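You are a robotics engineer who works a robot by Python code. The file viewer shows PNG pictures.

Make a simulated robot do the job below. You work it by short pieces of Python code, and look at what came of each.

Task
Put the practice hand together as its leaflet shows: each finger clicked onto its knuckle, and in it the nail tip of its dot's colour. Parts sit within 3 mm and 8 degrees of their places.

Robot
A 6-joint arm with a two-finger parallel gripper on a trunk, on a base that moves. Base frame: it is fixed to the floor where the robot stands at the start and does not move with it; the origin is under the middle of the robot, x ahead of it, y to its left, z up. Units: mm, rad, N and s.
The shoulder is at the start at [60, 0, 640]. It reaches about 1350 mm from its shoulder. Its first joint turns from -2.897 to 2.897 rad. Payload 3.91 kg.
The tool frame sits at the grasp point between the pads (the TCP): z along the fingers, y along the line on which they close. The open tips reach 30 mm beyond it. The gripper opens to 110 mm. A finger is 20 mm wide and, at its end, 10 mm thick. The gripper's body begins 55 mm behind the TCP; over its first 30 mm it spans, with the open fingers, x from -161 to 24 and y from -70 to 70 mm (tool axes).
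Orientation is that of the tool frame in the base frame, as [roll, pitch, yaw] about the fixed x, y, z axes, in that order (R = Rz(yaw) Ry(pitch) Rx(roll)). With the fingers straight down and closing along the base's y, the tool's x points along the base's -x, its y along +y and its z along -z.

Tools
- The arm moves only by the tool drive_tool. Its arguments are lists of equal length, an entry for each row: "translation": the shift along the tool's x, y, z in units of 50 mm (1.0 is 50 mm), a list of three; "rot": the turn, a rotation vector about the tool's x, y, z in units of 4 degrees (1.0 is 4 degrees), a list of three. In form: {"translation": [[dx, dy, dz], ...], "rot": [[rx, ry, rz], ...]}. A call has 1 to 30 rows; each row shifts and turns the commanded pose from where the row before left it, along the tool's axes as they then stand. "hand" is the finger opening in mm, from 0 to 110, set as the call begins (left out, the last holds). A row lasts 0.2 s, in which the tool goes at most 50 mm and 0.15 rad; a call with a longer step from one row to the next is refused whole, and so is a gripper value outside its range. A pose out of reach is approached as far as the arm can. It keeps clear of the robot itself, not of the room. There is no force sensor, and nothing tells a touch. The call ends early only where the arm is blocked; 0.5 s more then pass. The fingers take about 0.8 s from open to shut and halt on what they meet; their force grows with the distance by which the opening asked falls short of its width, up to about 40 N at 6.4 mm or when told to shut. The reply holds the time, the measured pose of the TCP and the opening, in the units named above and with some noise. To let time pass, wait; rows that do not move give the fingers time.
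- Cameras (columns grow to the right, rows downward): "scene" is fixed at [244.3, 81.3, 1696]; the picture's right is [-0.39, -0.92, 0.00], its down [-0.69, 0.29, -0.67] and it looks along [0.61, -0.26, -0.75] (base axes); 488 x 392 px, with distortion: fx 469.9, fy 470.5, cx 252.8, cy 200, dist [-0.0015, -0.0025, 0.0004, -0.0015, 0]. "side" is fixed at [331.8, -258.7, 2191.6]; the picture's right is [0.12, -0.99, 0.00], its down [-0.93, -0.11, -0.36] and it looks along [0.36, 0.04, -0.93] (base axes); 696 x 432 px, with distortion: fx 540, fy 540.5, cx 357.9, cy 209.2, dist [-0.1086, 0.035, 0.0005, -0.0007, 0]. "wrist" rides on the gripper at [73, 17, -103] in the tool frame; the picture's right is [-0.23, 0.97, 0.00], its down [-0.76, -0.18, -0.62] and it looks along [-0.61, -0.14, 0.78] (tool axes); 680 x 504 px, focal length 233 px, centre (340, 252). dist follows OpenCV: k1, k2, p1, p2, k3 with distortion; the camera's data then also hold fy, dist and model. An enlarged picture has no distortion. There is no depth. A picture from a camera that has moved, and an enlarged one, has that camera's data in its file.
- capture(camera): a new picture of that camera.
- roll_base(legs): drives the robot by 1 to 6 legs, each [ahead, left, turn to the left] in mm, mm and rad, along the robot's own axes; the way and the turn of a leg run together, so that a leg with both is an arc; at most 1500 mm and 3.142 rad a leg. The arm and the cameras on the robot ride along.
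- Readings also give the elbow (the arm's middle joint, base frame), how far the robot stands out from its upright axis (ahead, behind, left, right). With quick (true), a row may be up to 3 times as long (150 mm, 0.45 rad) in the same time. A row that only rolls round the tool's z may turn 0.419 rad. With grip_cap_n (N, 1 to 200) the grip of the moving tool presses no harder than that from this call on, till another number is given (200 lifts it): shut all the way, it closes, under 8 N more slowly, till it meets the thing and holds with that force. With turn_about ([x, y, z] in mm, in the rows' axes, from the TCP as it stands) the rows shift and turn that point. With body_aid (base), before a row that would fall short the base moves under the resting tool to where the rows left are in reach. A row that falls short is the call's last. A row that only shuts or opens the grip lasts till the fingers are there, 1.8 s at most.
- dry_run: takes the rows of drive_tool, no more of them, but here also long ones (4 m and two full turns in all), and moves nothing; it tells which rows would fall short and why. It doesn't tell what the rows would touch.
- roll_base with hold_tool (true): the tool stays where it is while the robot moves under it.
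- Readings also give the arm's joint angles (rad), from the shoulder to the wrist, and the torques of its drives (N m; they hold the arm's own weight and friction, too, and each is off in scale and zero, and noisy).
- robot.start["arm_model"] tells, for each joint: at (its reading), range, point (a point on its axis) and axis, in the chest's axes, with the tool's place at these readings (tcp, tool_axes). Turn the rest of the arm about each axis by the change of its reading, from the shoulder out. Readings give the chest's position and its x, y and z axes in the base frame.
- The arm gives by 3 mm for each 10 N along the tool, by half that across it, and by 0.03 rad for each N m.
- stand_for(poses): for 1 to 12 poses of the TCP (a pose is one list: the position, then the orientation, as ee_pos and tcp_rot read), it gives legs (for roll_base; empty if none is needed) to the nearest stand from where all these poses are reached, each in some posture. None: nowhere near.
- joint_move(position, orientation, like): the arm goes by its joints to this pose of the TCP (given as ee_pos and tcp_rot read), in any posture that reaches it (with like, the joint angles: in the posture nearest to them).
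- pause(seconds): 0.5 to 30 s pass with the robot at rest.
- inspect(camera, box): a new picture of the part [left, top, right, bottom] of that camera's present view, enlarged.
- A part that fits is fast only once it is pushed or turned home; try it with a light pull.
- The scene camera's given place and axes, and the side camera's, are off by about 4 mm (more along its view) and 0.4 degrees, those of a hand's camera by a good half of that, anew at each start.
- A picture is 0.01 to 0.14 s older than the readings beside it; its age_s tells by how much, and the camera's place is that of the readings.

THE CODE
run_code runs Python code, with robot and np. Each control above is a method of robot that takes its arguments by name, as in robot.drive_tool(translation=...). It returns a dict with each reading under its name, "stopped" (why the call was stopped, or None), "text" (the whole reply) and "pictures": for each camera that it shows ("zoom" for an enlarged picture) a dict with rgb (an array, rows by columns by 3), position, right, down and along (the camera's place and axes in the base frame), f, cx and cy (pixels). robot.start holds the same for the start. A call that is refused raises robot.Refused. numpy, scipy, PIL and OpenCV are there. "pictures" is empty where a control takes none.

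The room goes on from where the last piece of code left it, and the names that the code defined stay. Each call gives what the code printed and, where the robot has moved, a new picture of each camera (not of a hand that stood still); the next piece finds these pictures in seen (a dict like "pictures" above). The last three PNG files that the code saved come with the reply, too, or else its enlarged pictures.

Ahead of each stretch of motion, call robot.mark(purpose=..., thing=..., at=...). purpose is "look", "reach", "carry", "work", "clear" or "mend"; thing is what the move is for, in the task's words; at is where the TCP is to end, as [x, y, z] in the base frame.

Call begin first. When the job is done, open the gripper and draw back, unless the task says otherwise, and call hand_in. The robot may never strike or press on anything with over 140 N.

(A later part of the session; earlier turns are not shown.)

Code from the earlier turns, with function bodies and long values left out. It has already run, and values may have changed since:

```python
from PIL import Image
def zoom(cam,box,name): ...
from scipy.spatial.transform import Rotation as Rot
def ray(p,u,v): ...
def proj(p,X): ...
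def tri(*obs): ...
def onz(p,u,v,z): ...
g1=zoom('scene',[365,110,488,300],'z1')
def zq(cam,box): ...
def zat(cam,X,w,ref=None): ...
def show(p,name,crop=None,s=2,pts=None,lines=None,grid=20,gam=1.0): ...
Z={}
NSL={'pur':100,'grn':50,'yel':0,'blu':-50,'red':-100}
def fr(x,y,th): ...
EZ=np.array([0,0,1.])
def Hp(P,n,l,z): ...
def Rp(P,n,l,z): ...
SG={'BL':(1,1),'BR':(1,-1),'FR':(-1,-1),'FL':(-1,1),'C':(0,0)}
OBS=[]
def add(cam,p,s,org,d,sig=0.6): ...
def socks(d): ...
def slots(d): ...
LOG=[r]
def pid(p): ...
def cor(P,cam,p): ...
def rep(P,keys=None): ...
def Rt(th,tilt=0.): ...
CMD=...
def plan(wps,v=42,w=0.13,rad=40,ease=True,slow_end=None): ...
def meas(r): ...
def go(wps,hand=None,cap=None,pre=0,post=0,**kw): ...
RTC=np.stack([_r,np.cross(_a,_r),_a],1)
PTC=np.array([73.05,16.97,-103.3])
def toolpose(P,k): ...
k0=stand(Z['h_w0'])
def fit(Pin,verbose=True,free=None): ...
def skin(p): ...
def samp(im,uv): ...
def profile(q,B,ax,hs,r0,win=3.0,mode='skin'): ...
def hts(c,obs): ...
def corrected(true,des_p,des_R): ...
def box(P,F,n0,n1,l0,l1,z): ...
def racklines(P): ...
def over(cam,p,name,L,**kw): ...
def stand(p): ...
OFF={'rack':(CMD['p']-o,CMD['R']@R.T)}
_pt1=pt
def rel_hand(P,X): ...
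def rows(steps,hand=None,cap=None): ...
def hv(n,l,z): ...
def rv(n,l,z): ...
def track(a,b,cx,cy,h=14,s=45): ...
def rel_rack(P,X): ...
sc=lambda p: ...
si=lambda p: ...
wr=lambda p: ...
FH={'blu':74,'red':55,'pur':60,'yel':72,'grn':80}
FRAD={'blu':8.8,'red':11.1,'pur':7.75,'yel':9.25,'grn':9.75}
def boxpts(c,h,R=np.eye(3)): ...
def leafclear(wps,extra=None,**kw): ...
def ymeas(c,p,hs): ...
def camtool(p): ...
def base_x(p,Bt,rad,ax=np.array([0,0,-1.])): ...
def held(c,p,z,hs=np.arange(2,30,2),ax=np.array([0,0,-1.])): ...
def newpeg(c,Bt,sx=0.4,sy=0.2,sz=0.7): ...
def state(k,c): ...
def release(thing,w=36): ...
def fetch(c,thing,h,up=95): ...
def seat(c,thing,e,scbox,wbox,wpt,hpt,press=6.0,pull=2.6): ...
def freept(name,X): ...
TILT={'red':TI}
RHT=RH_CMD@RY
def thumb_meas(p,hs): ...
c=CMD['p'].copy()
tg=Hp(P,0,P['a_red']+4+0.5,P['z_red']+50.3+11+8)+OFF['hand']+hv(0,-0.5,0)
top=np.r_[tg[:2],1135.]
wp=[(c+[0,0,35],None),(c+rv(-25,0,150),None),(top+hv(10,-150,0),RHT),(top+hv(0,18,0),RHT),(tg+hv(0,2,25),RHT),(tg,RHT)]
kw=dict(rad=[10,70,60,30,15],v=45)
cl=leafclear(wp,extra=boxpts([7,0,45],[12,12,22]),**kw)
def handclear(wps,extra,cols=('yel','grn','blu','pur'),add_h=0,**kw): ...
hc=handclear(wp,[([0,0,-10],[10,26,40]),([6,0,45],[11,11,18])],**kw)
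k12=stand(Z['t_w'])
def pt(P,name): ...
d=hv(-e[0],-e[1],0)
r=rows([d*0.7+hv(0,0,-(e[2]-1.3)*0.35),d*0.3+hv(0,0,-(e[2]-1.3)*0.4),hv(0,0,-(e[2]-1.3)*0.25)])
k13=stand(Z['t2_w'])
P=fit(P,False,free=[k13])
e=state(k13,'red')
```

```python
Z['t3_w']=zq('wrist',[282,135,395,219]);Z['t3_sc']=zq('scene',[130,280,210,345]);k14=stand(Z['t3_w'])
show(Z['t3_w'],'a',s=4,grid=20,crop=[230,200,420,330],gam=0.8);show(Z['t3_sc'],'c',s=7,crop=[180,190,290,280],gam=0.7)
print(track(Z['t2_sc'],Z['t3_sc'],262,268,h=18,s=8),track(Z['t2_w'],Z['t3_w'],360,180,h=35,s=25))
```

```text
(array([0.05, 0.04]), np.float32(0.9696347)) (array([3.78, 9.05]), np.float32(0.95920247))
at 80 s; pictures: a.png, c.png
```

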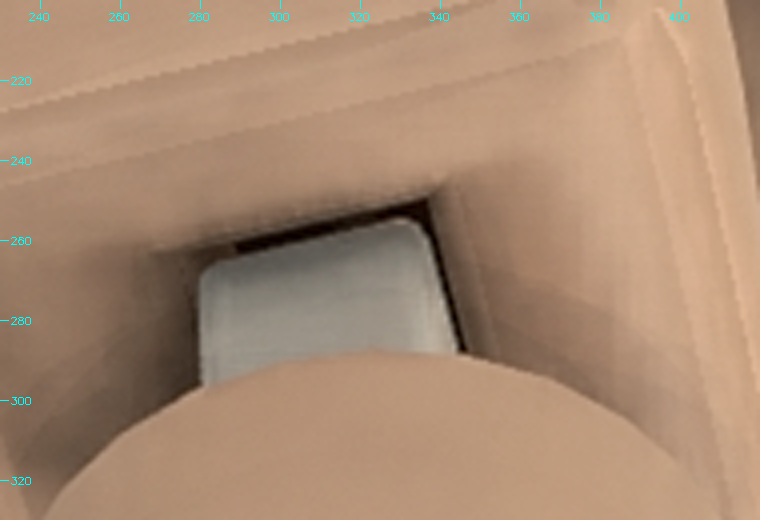

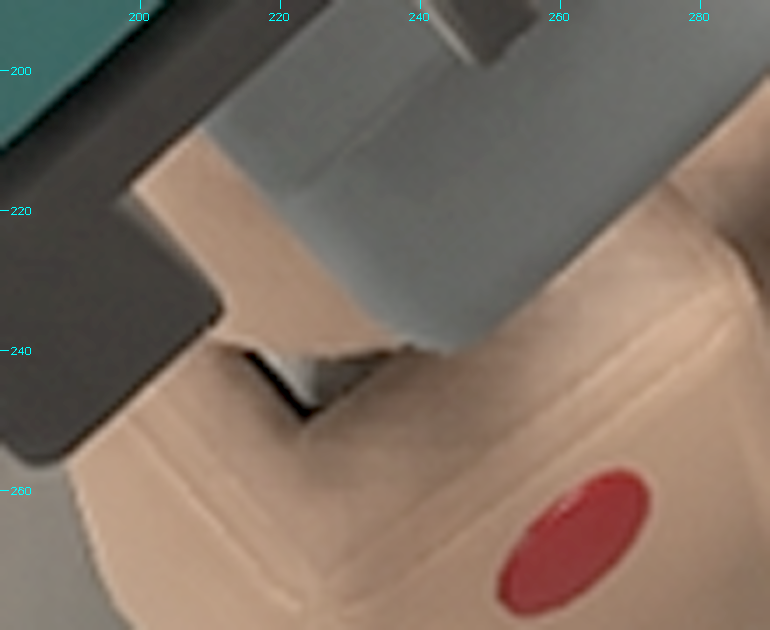

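```python
add('wrist',Z['t3_w'],4,(230,200),socks({'red':[(440,191),None,None,(152,249)]}),sig=1.3)
add('wrist',Z['t3_w'],4,(230,200),{f'peg.{k14}.red.FL':(200,268),f'peg.{k14}.red.BL':(423,212)},sig=1.0)
add('scene',Z['t3_sc'],7,(180,190),{f'peg.{k14}.red.FL':(315,412)},sig=0.5)
P=fit(P,False,free=[k14]);e=state(k14,'red')
for k in(k12,k13,k14):
    o,R=toolpose(P,k);print(rel_hand(P,o))
print([l['ee_pos'] for l in LOG[-3:]],[l['joint angles'] for l in LOG[-3:]])
print('sd,pgd',P['sd'],P['pgd'],'w',P['w_red'],P['pgw_red'])
# inner size of the sockets, from the dark bottom seen from right above
for nm,c,s,org,cs in[('i_w2','red',2,(0,0),[(566,227),(654,203),(693,396),(609,419)]),('i_w','yel',2,(0,0),[(563,208),(661,185),(686,301),(591,324)])]:
    for dz in(0,11.5,13): print(c,dz,np.array([rel_hand(P,onz(wr(Z[nm]),u/s,v/s,P['z_'+c]-dz))[:2]-[0,P['a_'+c]] for u,v in cs]).ravel())
```

```text
rms 0.8721342155544917
peg rel socket n,l,z [ 0.05 -0.65 -1.08] peg in tool [np.float64(-4.25), np.float64(-0.06), np.float64(61.33)] yaw -0.001 tool rot vs hand [   4.51 -213.11    1.15] cmd-true [ 2.37 -0.51 -6.67] stand sd [np.float64(0.34), np.float64(0.35), np.float64(0.28)]
[ -0.89  57.08 978.4 ]
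[  0.6   56.76 973.24]
[  0.38  56.43 970.14]
[[678.0, 60.8, 978.6], [679.7, 61.1, 974.6], [679.1, 61.2, 970.7]] [[-0.908, 0.023, 0.0, 1.723, -0.175, 1.51, 2.159], [-0.906, 0.024, 0.0, 1.73, -0.175, 1.499, 2.159], [-0.908, 0.026, 0.0, 1.735, -0.178, 1.497, 2.162]]
sd,pgd 8.349074344784048 6.620212731031328 w 14.449496439799816 12.720014043855645
red 0 [-2.95  6.84  3.63  6.8   3.46 -5.4  -3.05 -5.42]
red 11.5 [-3.88  6.19  3.01  6.15  2.83 -6.63 -3.99 -6.64]
red 13 [-4.01  6.11  2.93  6.06  2.75 -6.79 -4.11 -6.8 ]
yel 0 [-2.73  5.51  3.69  5.45  3.63 -1.8  -2.76 -1.81]
yel 11.5 [-3.92  2.81  2.9   2.74  2.83 -4.95 -3.95 -4.96]
yel 13 [-4.07  2.46  2.79  2.38  2.73 -5.36 -4.1  -5.37]
at 80 s; pictures: none, as the robot has not moved
```

```python
robot.mark(purpose='mend',thing='thumb (red dot): peg caught on the rim',at=list(Hp(P,0,P['a_red']+4.2,P['z_red']+56)))
r=rows([hv(-0.1,0.3,2.2),hv(-0.1,0.4,1.4),hv(0,0,-1.6),hv(0,0,-2)])
Z['t4_w']=zq('wrist',[282,135,395,219]);Z['t4_sc']=zq('scene',[130,280,210,345]);k15=stand(Z['t4_w'])
show(Z['t4_w'],'a',s=3,grid=20,crop=[230,200,420,330],gam=0.8);show(Z['t4_sc'],'c',s=5,crop=[180,190,290,280],gam=0.7)
print(track(Z['t3_sc'],Z['t4_sc'],262,268,h=18,s=8),track(Z['t3_w'],Z['t4_w'],360,180,h=35,s=25))
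```

```text
t=81.3 rows=4 stopped=None w=21.0 cmd=[681.39  60.67 963.47] meas-cmd(tool)=[-0.06 -2.   -7.38] rot(mrad)=[ 5.28 -3.81 -3.59] tq=[-1.49, -20.54, 0.09, -19.3, 0.65, 0.02, -0.21]
(array([-0.01, -0.01]), np.float32(0.9978723)) (array([0.27, 2.68]), np.float32(0.921646))
at 81 s; pictures: scene, wrist, side, a.png, c.png
```

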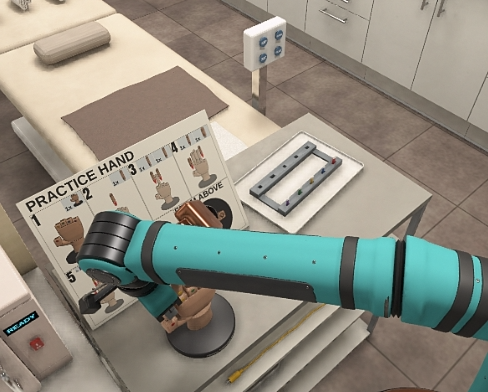

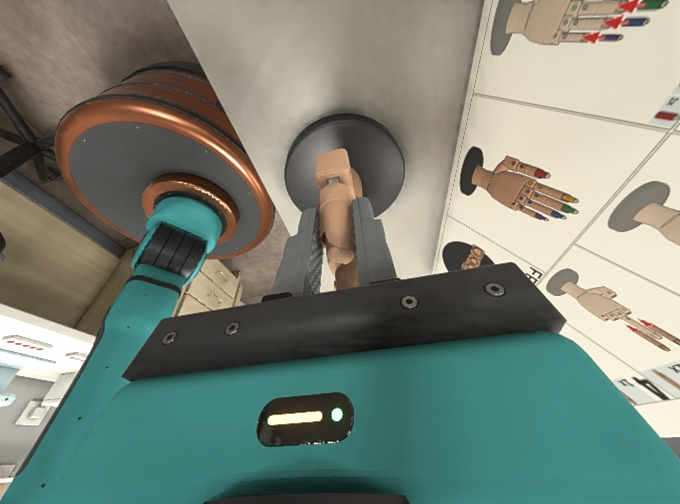

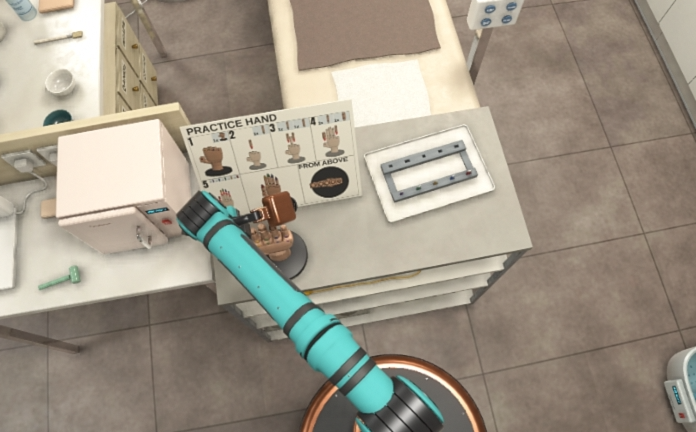

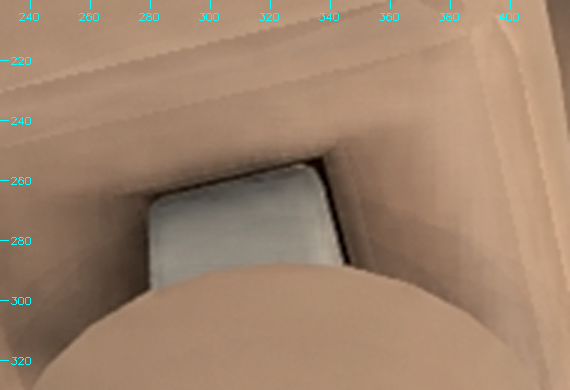

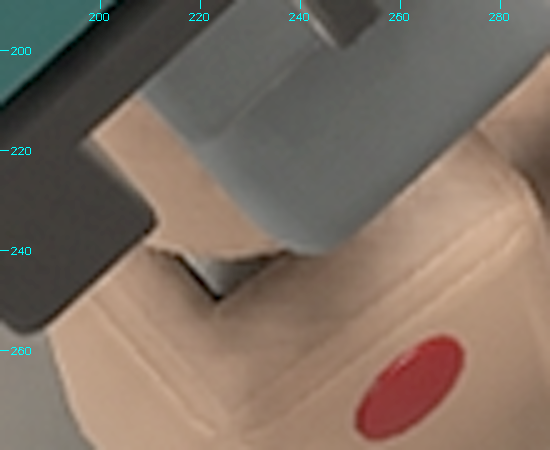

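```python
r=rows([hv(0,0,2.8),hv(0,0,2.6)])
Z['t5_w']=zq('wrist',[282,135,395,219]);Z['t5_sc']=zq('scene',[130,280,210,345]);k16=stand(Z['t5_w'])
show(Z['t5_w'],'a',s=5,grid=10,crop=[255,225,375,305],gam=0.8);show(Z['t5_sc'],'c',s=8,crop=[195,205,275,265],gam=0.7,grid=10)
print(track(Z['t3_sc'],Z['t5_sc'],262,268,h=18,s=8),track(Z['t4_w'],Z['t5_w'],360,180,h=35,s=25))
for a in ['t_sc','t2_sc','t3_sc','t4_sc']: print(a,track(Z['t5_sc'],Z[a],205,232,h=12,s=20))
```

```text
t=81.9 rows=2 stopped=None w=21.0 cmd=[681.39  60.67 968.87] meas-cmd(tool)=[ 1.02 -3.63 -1.9 ] rot(mrad)=[ 5.08 -0.81 -4.56] tq=[-0.31, -27.48, -0.1, -26.01, 0.15, 0.05, -0.13]
(array([-0.01, -0.  ]), np.float32(0.9966668)) (array([0.28, 2.72]), np.float32(0.91769433))
t_sc (array([ -2.18, -12.43]), np.float32(0.9475167))
t2_sc (array([-1.58, -6.97]), np.float32(0.96321505))
t3_sc (array([ 1.59, -0.77]), np.float32(0.9344716))
t4_sc (array([ 0.79, -0.23]), np.float32(0.968139))
at 82 s; pictures: scene, wrist, side, a.png, c.png
```

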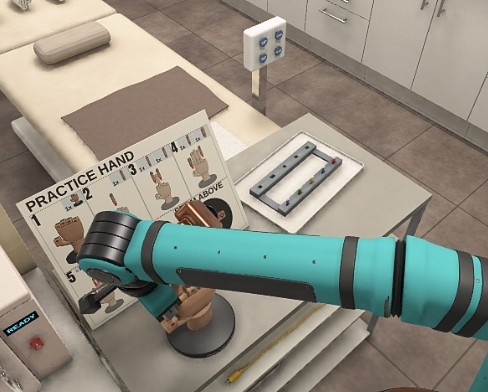

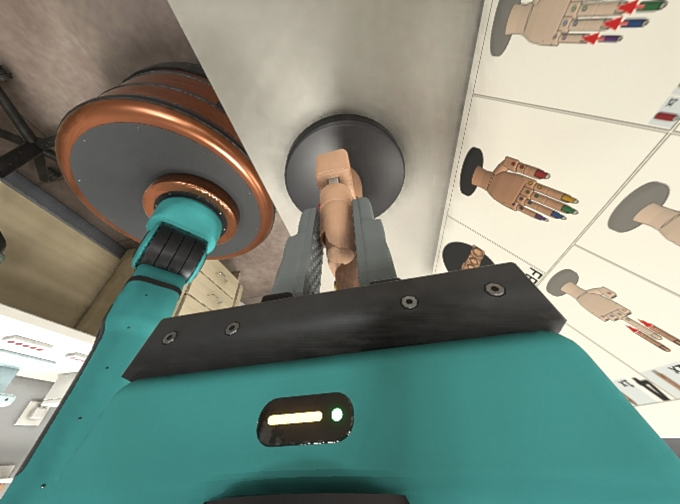

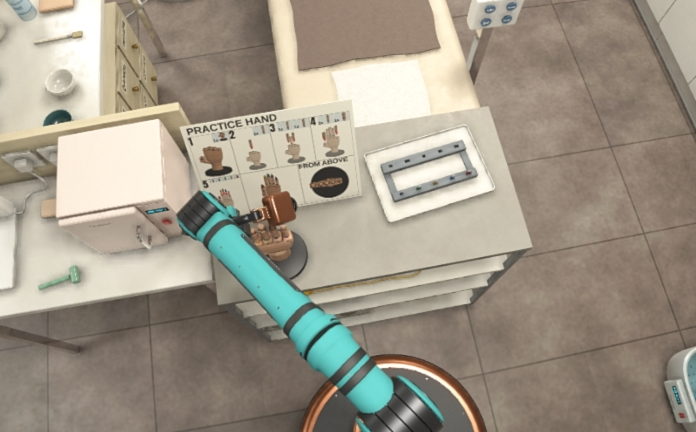

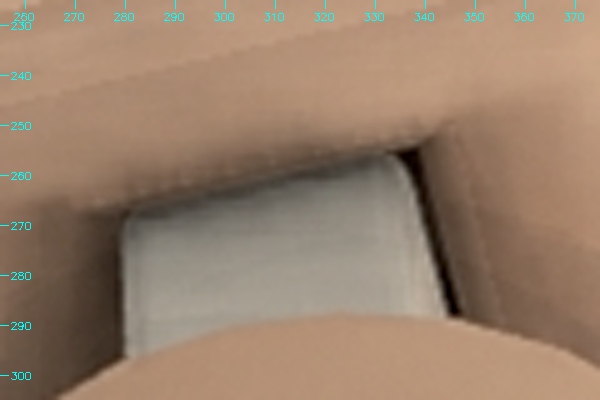

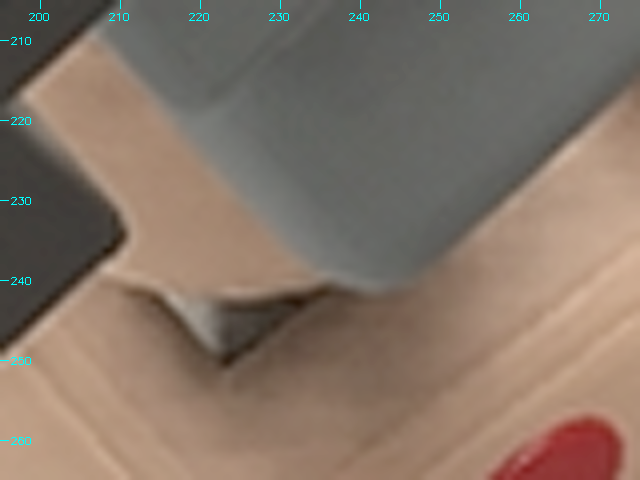

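```python
r=rows([hv(0,0.1,-1.5),hv(0,0,-2),hv(0,0,-1.5)])
Z['t6_w']=zq('wrist',[282,135,395,219]);Z['t6_sc']=zq('scene',[130,280,210,345])
show(Z['t6_w'],'a',s=4,grid=10,crop=[255,225,375,305],gam=0.8)
print(track(Z['t3_sc'],Z['t6_sc'],262,268,h=18,s=8),track(Z['t5_w'],Z['t6_w'],360,180,h=35,s=25),track(Z['t5_sc'],Z['t6_sc'],205,232,h=12,s=20))
```

```text
t=82.7 rows=3 stopped=None w=21.0 cmd=[681.36  60.77 963.87] meas-cmd(tool)=[ 0.05 -3.58 -6.49] rot(mrad)=[ 5.86 -4.81 -5.54] tq=[-0.83, -22.39, 0.58, -21.13, 0.37, 0.04, -0.16]
(array([0.01, 0.02]), np.float32(0.99644434)) (array([0.41, 1.9 ]), np.float32(0.93647945)) (array([-0.74,  1.18]), np.float32(0.972429))
at 83 s; pictures: scene, wrist, side, a.png
```

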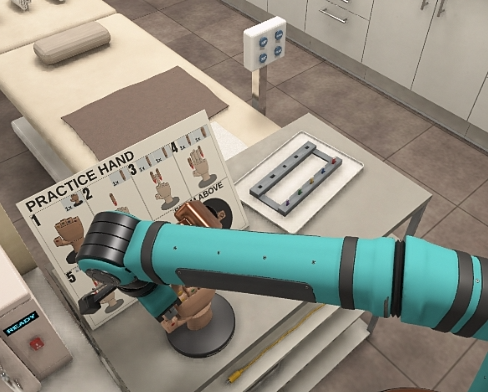

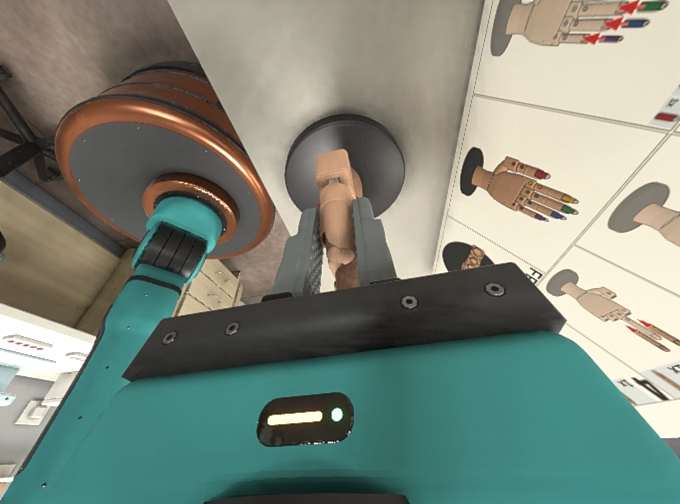

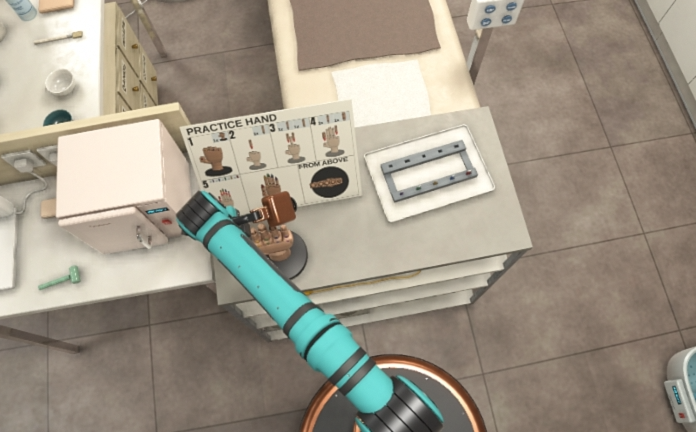

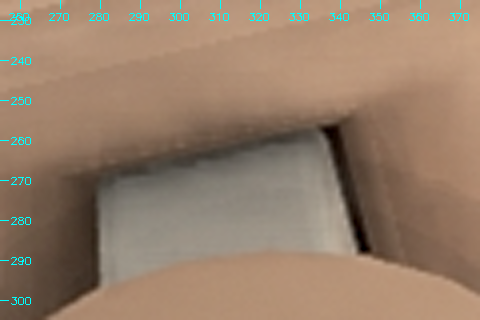

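```python
for a in['t2_w','t3_w','t4_w','t5_w','t6_w']:
    print(a,'thumb crease',track(Z['t_w'],Z[a],330,395,h=40,s=6),'pad',track(Z['t_w'],Z[a],470,400,h=30,s=6)[0])
print('green free->pressed',track(Z['k_w'],Z['l_w'],300,490,h=13,s=6),track(Z['j_w'],Z['l_w'],250,360,h=25,s=6))
s1=zq('side',[215,185,315,275]);s2=zq('wrist',[290,200,403,300]);s3=zq('scene',[140,265,220,330])
show(s1,'a',s=1.5,grid=0);show(s2,'b',s=1.3,grid=0,gam=0.7,crop=[100,0,600,504]);show(s3,'c',s=2,grid=0,gam=0.7,crop=[60,40,400,360])
```

```text
t2_w thumb crease (array([-0.02,  0.05]), np.float32(0.9670497)) pad [-6.    0.74]
t3_w thumb crease (array([ 0.07, -0.04]), np.float32(0.955609)) pad [-6.    0.74]
t4_w thumb crease (array([-0.06,  0.1 ]), np.float32(0.954957)) pad [-6.    0.65]
t5_w thumb crease (array([-0.04,  0.01]), np.float32(0.9572569)) pad [-6.    0.67]
t6_w thumb crease (array([-0.11, -0.  ]), np.float32(0.9591508)) pad [-6.   0.7]
green free->pressed (array([-6.  , -3.12]), np.float32(0.6738225)) (array([ 0.24, -0.05]), np.float32(0.95225126))
at 83 s; pictures: a.png, b.png, c.png
```

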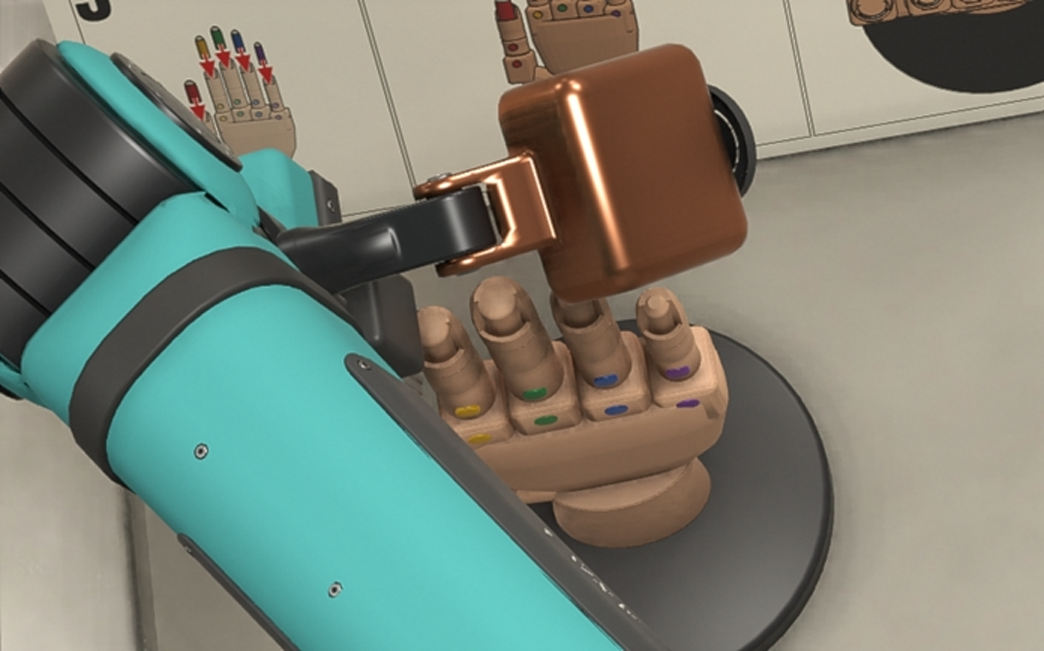

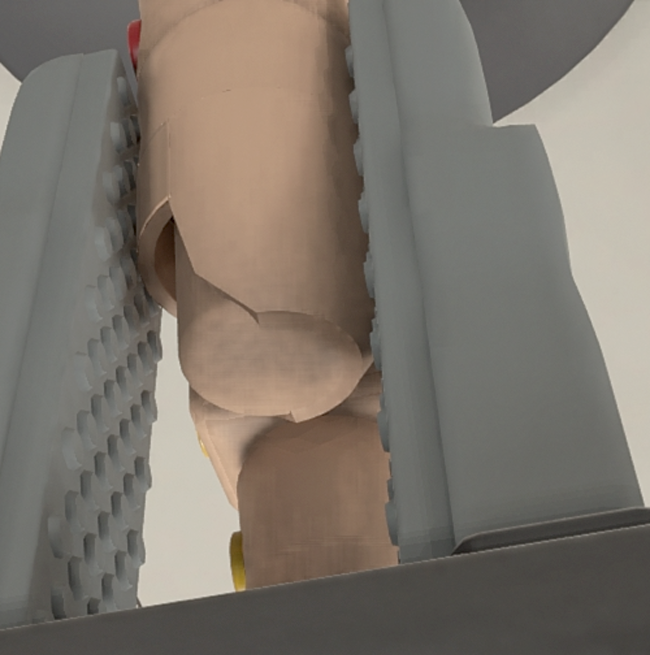

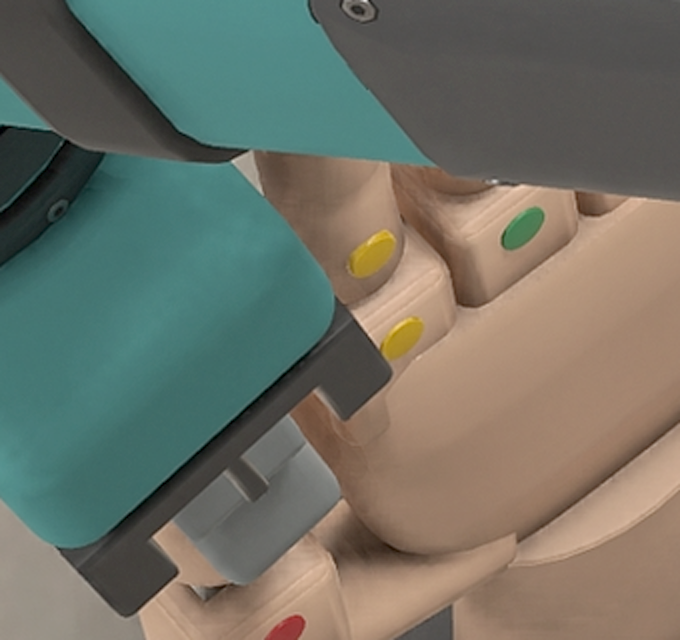

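```python
s4=zq('side',[238,213,278,243]);show(s4,'a',s=1.3,grid=0,gam=0.6)
show(g1,'b',crop=[330,160,410,230],s=8,grid=0,gam=0.5)
def intool(q,k):
    o,R=toolpose(P,k);q=dict(q);q['position']=R.T@(q['position']-o)
    for a in('right','down','along'): q[a]=R.T@q[a]
    return q
qa=intool(sc(g1),k0);qb=intool(si(s4),k14)
o,R=toolpose(P,k14)
for l in(23.1+7,23.1,23.1-7): X=R.T@(Hp(P,0,l,P['z_yel']+72)-o);print('index top in tool',X,proj(qb,X)*1.3)
for X in[(-24,15,-60),(-40,15,-60),(-40,-15,-60),(-40,15,-90),(-40,-15,-90)]: print(X,'g1',((proj(qa,X)-[330,160])*8).round(),'side',(proj(qb,X)*1.3).round())
```

```text
index top in tool [-39.73  -0.63 -59.07] [281.86 334.87]
index top in tool [-46.57  -0.62 -57.59] [339.5  323.25]
index top in tool [-53.41  -0.6  -56.11] [397.09 311.64]
(-24, 15, -60) g1 [318. 627.] side [140. 247.]
(-40, 15, -60) g1 [195. 492.] side [263. 213.]
(-40, -15, -60) g1 [477. 387.] side [297. 443.]
(-40, 15, -90) g1 [307. 259.] side [162. 140.]
(-40, -15, -90) g1 [597. 154.] side [196. 375.]
at 83 s; pictures: a.png, b.png
```

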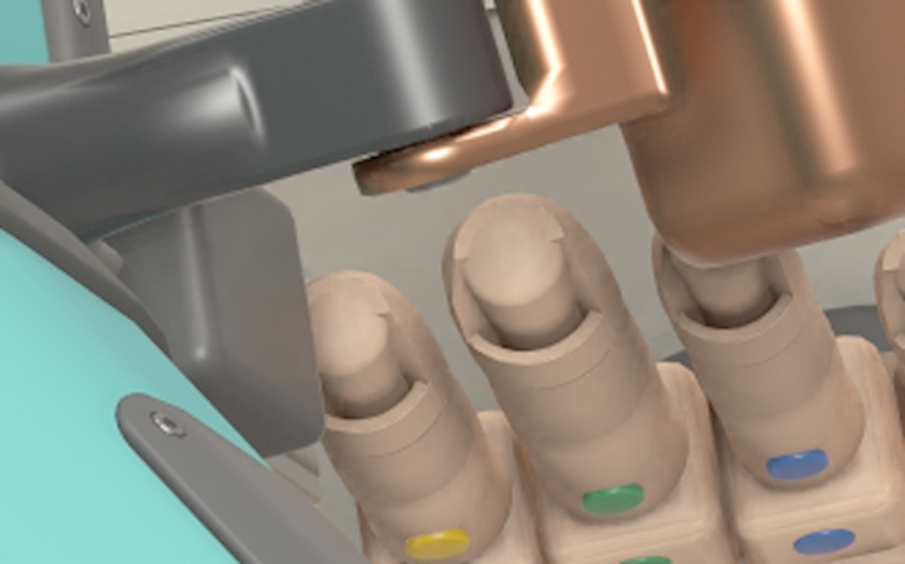

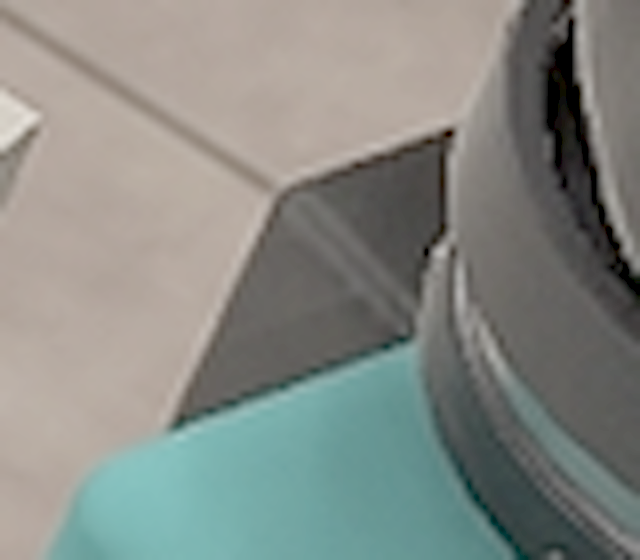

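```python
robot.mark(purpose='mend',thing='thumb (red dot): swing the gripper clear of the index finger',at=list(Hp(P,0,P['a_red']+9,P['z_red']+57)))
def Rn(deg): return Rot.from_rotvec(-np.radians(deg)*hv(1,0,0)).as_matrix()   # lean left
print('check lean direction',Rn(4.5)@EZ@hv(0,1,0))
c=CMD['p']+[0,0,5.4];pv=c+hv(0,-4.25,-61.33);R0=CMD['R'].copy()
wp=[(c,None)]+[(pv+Rn(a)@(c-pv)+hv(0,-0.35*a/4.5,-0.4*a),Rn(a)@R0) for a in(1.5,3,4.5)]
r=go(wp,v=3,w=0.02,rad=0.3,ease=False)
Z['t7_w']=zq('wrist',[282,135,395,219]);Z['t7_sc']=zq('scene',[130,280,210,345]);k17=stand(Z['t7_w'])
s5=zq('side',[238,213,278,243])
show(Z['t7_w'],'a',s=3,grid=10,crop=[235,205,395,325],gam=0.8);show(Z['t7_sc'],'b',s=4,crop=[170,170,310,290],gam=0.7);show(s5,'c',s=0.8,grid=0,gam=0.7)
print('hand',track(Z['t3_sc'],Z['t7_sc'],262,268,h=18,s=8))
```

```text
check lean direction 0.07845909572784494
t=84.4 rows=6 stopped=None w=21.0 cmd=[679.89  64.97 966.95] meas-cmd(tool)=[-0.55 -2.69 -2.3 ] rot(mrad)=[-0.39  0.73 -1.65] tq=[-1.04, -28.98, 0.01, -27.25, -0.18, 0.44, -0.12]
hand (array([-0.02,  0.03]), np.float32(0.98149073))
at 84 s; pictures: scene, wrist, side, a.png, b.png, c.png
```

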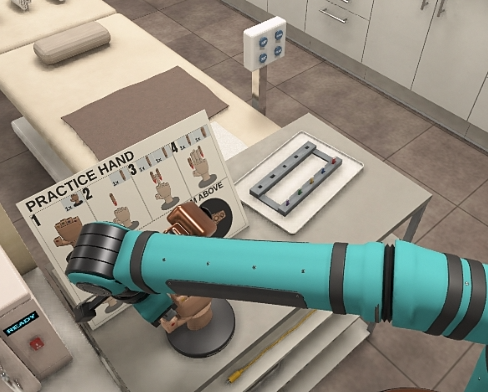

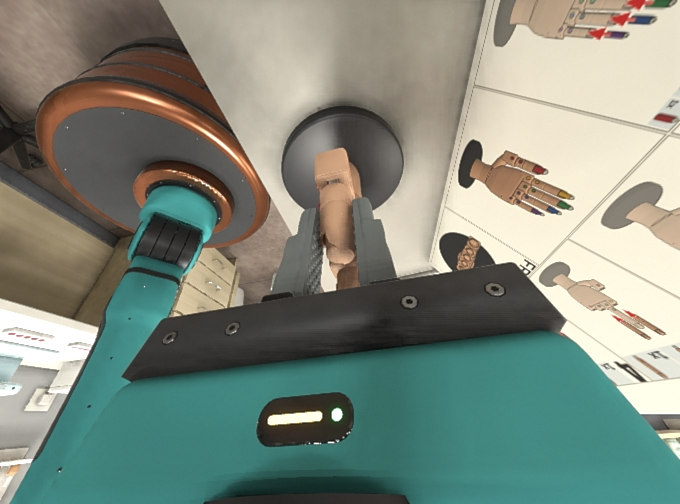

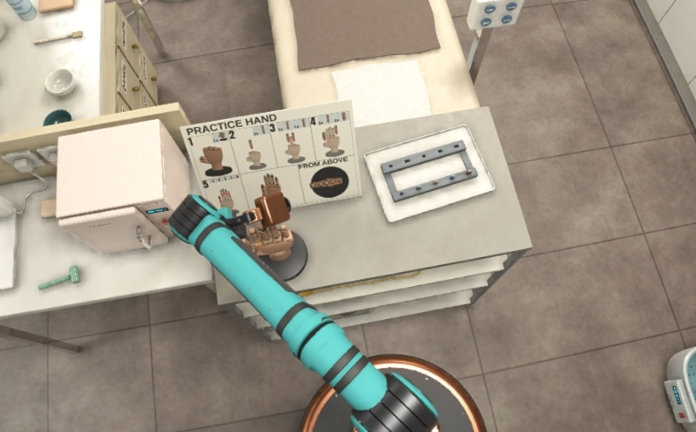

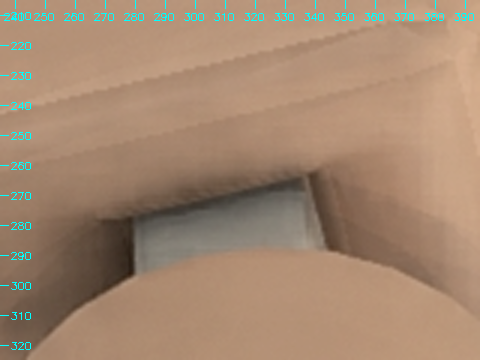

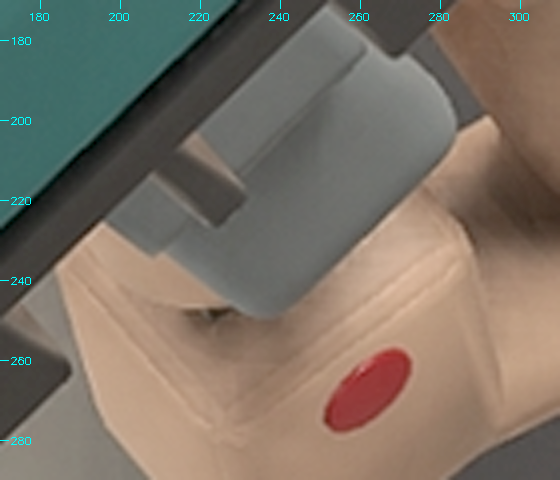

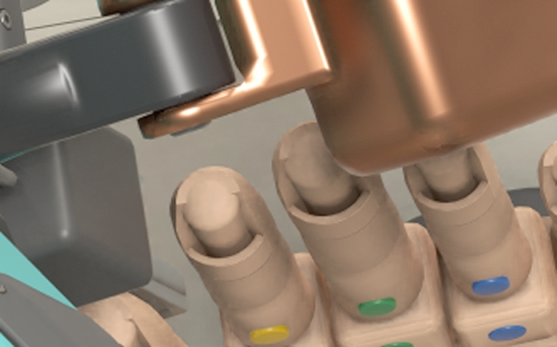

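```python
r=rows([hv(0,-0.12,-1.8),hv(0,-0.12,-1.6)])
assert r['joint torques'][3]<-25
r=go([],hand=31,post=1)
Z['t8_w']=zq('wrist',[282,135,395,219])
R18=Rn(18.5-12)@RHT
tg=Hp(P,0,P['a_red']+7,P['z_red']+52+2)+np.array([2.5,-0.7,-2.4])+hv(0.1,0,0)
print(tg-CMD['p'])
r=go([(tg,R18)],v=4,w=0.02,ease=False)
Z['t9_w']=zq('wrist',[275,150,415,280]);Z['t9_sc']=zq('scene',[130,280,210,345]);k18=stand(Z['t9_w'])
show(Z['t9_w'],'a',s=1.8,grid=0,crop=[150,0,530,504],gam=0.8);s5=zq('side',[228,213,278,263]);show(s5,'c',s=1,grid=0,gam=0.7)
```

```text
t=85.2 rows=2 stopped=None w=21.0 cmd=[679.97  64.74 963.55] meas-cmd(tool)=[-0.82 -3.36 -2.64] rot(mrad)=[ 1.04 -3.26 -3.58] tq=[-1.51, -29.07, -0.16, -27.34, 0.02, 0.02, -0.16]
t=85.7 rows=1 stopped=None w=31.0 cmd=[679.97  64.74 963.55] meas-cmd(tool)=[ 1.33 -3.19 -1.5 ] rot(mrad)=[ 3.23 -0.27 -3.57] tq=[0.28, -30.71, -0.08, -27.31, -0.19, 0.32, -0.13]
[ 0.65 -1.95 -2.03]
t=86.5 rows=2 stopped=None w=31.0 cmd=[680.62  62.8  961.52] meas-cmd(tool)=[-0.22 -1.8  -2.65] rot(mrad)=[ 3.52  4.64 -2.61] tq=[0.02, -29.84, 0.68, -26.68, -0.25, 0.49, -0.21]
at 87 s; pictures: scene, wrist, side, a.png, c.png
```

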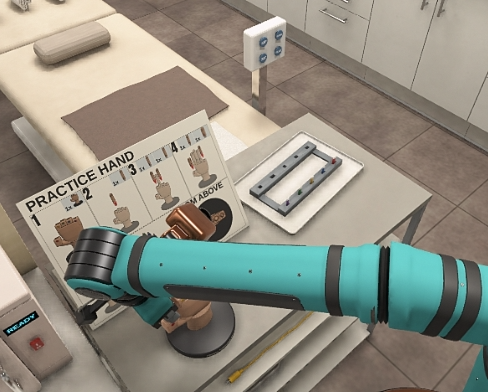

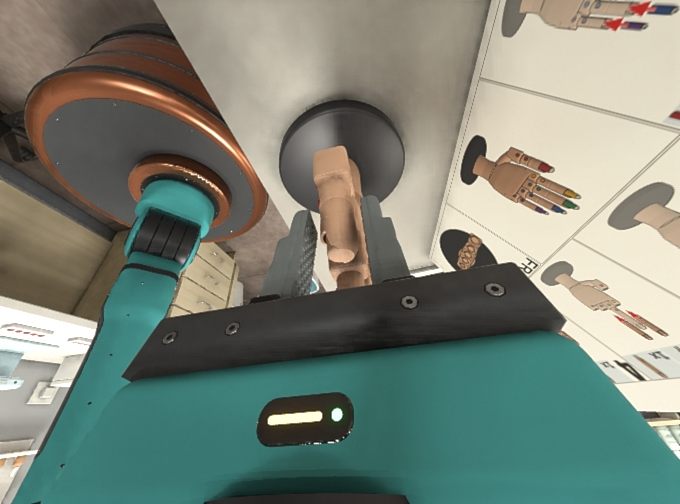

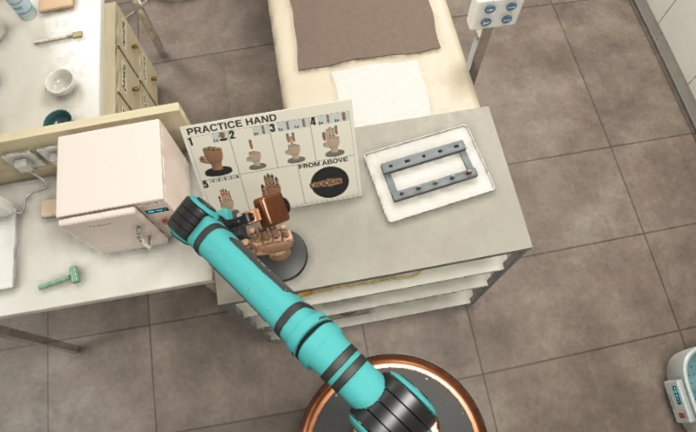

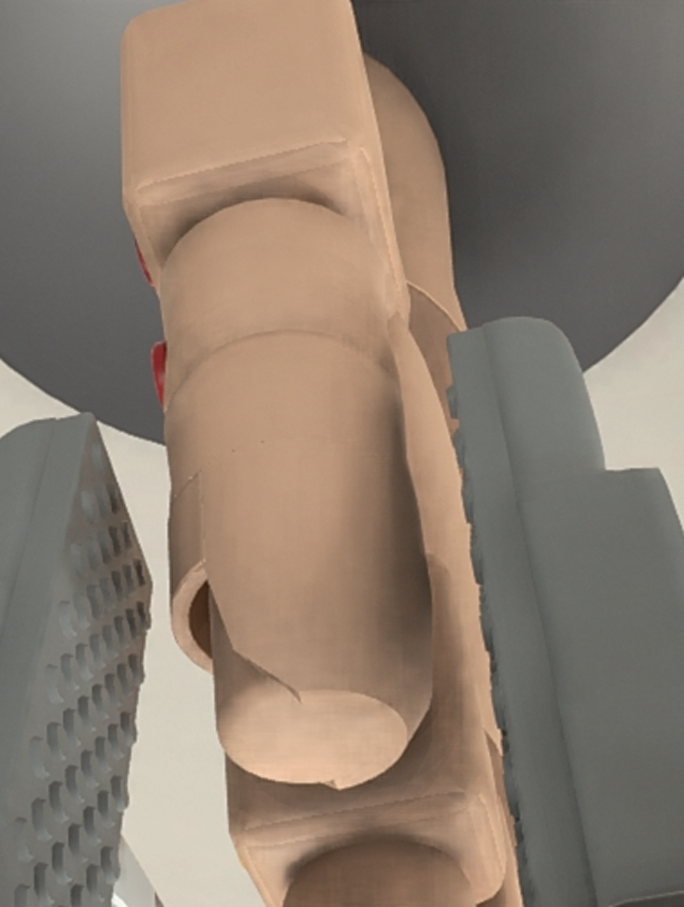

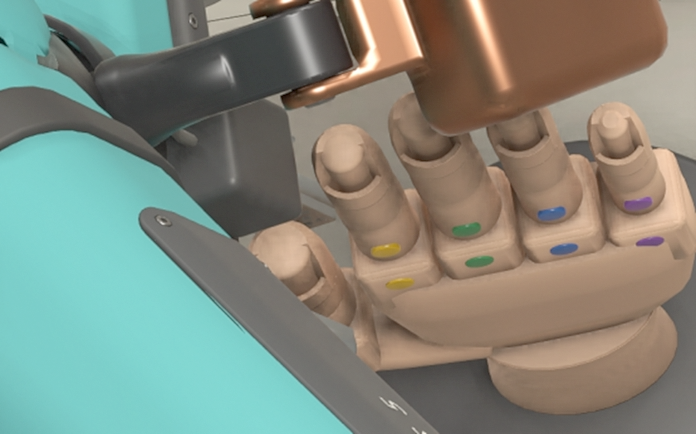

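```python
s6=zq('side',[240,228,270,250]);q=si(s6)
def circ(n,l,z,r): return np.array([Hp(P,n+r*np.cos(a),l+r*np.sin(a),z) for a in np.linspace(0,2*np.pi,40)])
show(s6,'a',s=1.2,grid=0,gam=0.8,lines=[proj(q,circ(0,P['a_red'],P['z_red']+55+1,8.3)),proj(q,circ(0,P['a_yel'],P['z_yel']+72,6.5))])
q=wr(Z['t9_w'])
for dz in(0,2): print(dz,(proj(q,Hp(P,0.3,P['a_red']+6.4,P['z_red']+55+dz))-[150,0])*1.8,(proj(q,Hp(P,1.5,P['a_red']+10,P['z_red']+dz))-[150,0])*1.8)
print('knuckle top-left edge',(proj(q,Hp(P,0,P['a_red']+12.5,P['z_red']))-[150,0])*1.8)
o,R=toolpose(P,k18);pr,s=profile(q,Hp(P,0,P['a_red'],P['z_red']),EZ,np.arange(6,40,3),11.1,win=2.5,mode='rgb');print(pr.T,R.T@(Hp(P,0,P['a_red'],P['z_red']+35)+np.median(pr[:,1])*s-o))
```

```text
0 [291.83 659.83] [257.54 170.21]
2 [293.53 680.61] [258.69 183.75]
knuckle top-left edge [235.76 152.48]
[[ 6.    9.   12.   15.   18.   21.   24.   27.   30.   33.   36.   39.  ]
 [-1.21 -1.33 -1.32 -0.23 -0.25 -0.24  0.15 -0.24 -0.3  -0.32 -0.29 -0.29]
 [12.17 12.07 11.72 10.85 11.11 11.14 11.49 10.9  10.78 11.   11.17 11.15]] [ 0.24  0.25 20.58]
at 87 s; pictures: a.png
```

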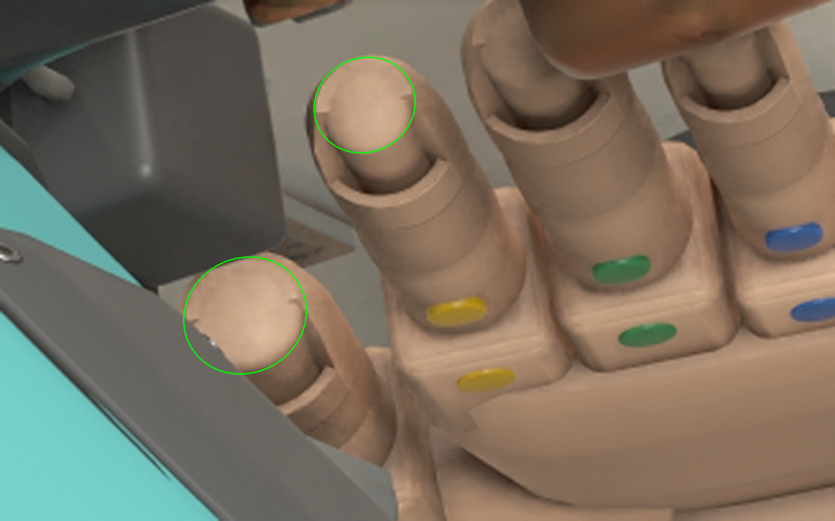

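```python
robot.mark(purpose='work',thing='thumb (red dot): click onto its knuckle',at=list(Hp(P,0,P['a_red']+7,P['z_red']+52)))
r=go([],hand=0,post=1);z0=r['ee_pos'][2]
A0=zq('wrist',[282,135,395,219])
r=rows([hv(0,0,-2.6),hv(0,0,-2.4),hv(0,0,-2),hv(0,0,-1.2)])
A=zq('wrist',[282,135,395,219]);s7=zq('side',[240,228,270,250])
print('gripped->pressed wrist px',track(A0,A,300,130,h=60,s=25),'dz',r['ee_pos'][2]-z0)
r=rows([hv(0,0,3.3),hv(0,0,3.3),hv(0,0,2.4)])
B=zq('wrist',[282,135,395,219]);Bs=zq('scene',[130,280,210,345])
print('pressed->pulled wrist px',track(A,B,300,140,h=60,s=25),'hand',track(Z['t9_sc'],Bs,262,268,h=18,s=8))
show(s7,'a',s=0.8,grid=0,gam=0.8);show(B,'b',s=1,grid=0,crop=[170,0,500,400])
```

```text
t=87.1 rows=1 stopped=None w=21.3 cmd=[680.62  62.8  961.52] meas-cmd(tool)=[ 0.21 -1.99 -2.59] rot(mrad)=[ 5.21  2.64 -3.56] tq=[-0.82, -29.7, -0.3, -27.78, -0.15, 0.51, -0.09]
t=88.0 rows=4 stopped=None w=21.3 cmd=[680.62  62.8  953.32] meas-cmd(tool)=[-2.35 -0.93 -9.11] rot(mrad)=[-1.67 -0.35 -2.62] tq=[-1.87, -19.71, 0.29, -17.21, 0.87, -0.42, -0.12]
gripped->pressed wrist px (array([3.29, 2.08]), np.float32(0.977513)) dz -1.1999999999999318
t=88.8 rows=3 stopped=None w=21.3 cmd=[680.62  62.8  962.32] meas-cmd(tool)=[ 0.5  -0.96 -0.57] rot(mrad)=[-1.67 -0.35 -2.62] tq=[-1.54, -30.81, -0.31, -30.17, 0.15, -0.11, -0.35]
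pressed->pulled wrist px (array([0.18, 0.06]), np.float32(0.9587145)) hand (array([-0.35, -0.04]), np.float32(0.86840343))
at 89 s; pictures: scene, wrist, side, a.png, b.png
```

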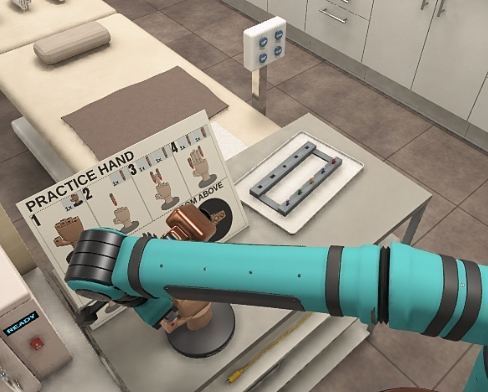

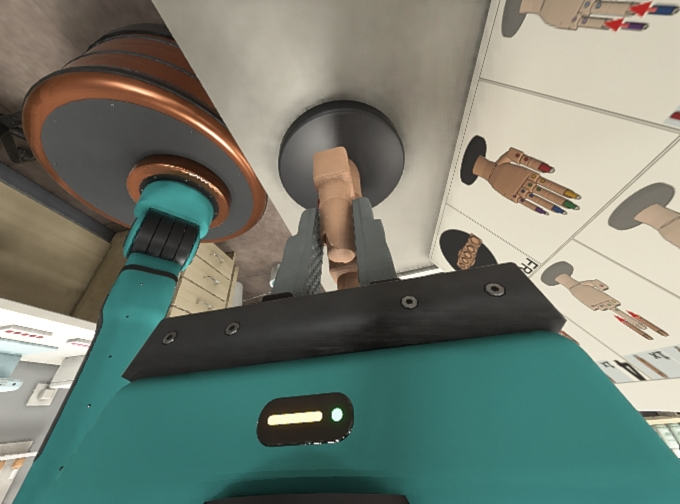

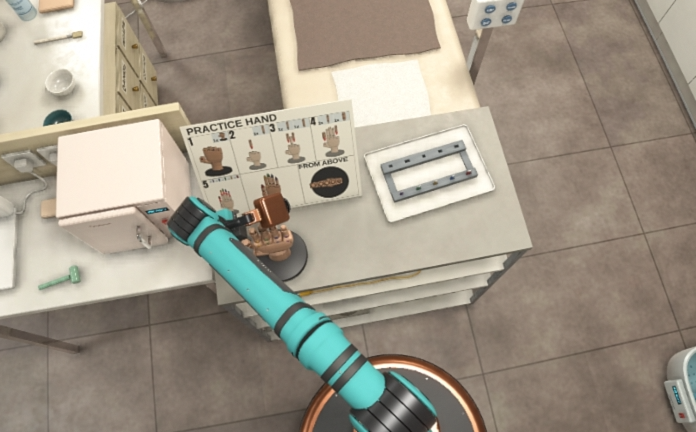

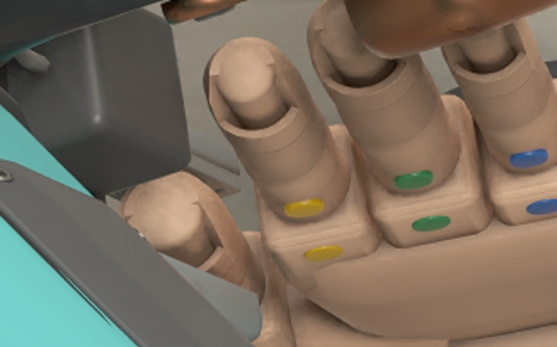

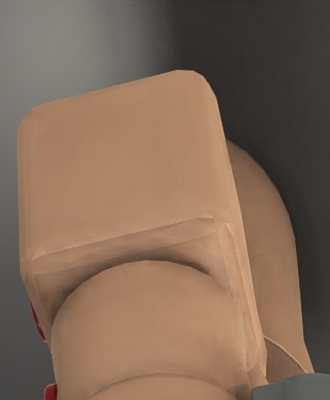

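```python
lf=zq('wrist',[490,140,595,225]);show(lf,'a',s=1.6,grid=0)
def cropat(cam,p,X,hw,s,**kw):
    u,v=proj(cor(P,cam,p),X);c=[max(int(u-hw),0),max(int(v-hw),0),int(u+hw),int(v+hw)];im=show(p,None,crop=c,s=s,grid=0,**kw)
    out=np.zeros((int(2*hw*s)+2,int(2*hw*s)+2,3),np.uint8);out[:im.shape[0],:im.shape[1]]=im[:out.shape[0],:out.shape[1]];return out,c[:2]
NC=lambda c,h:Rp(P,-P['D'],NSL[c],P['rz2']+h)
ims=[cropat('wrist',Z[n],NC(c,12),175,1.3) for n,c in[('np_w','pur'),('np_w2','pur'),('ng_w','grn'),('ng_w2','grn'),('ng_w3','grn'),('ny_w','yel')]]
print([i[1] for i in ims])
Image.fromarray(np.vstack([np.hstack([i[0] for i in ims[:3]]),np.hstack([i[0] for i in ims[3:]])])).save('b.png')
```

```text
[[184, 100], [131, 95], [153, 81], [141, 76], [106, 41], [121, 68]]
at 89 s; pictures: a.png, b.png
```

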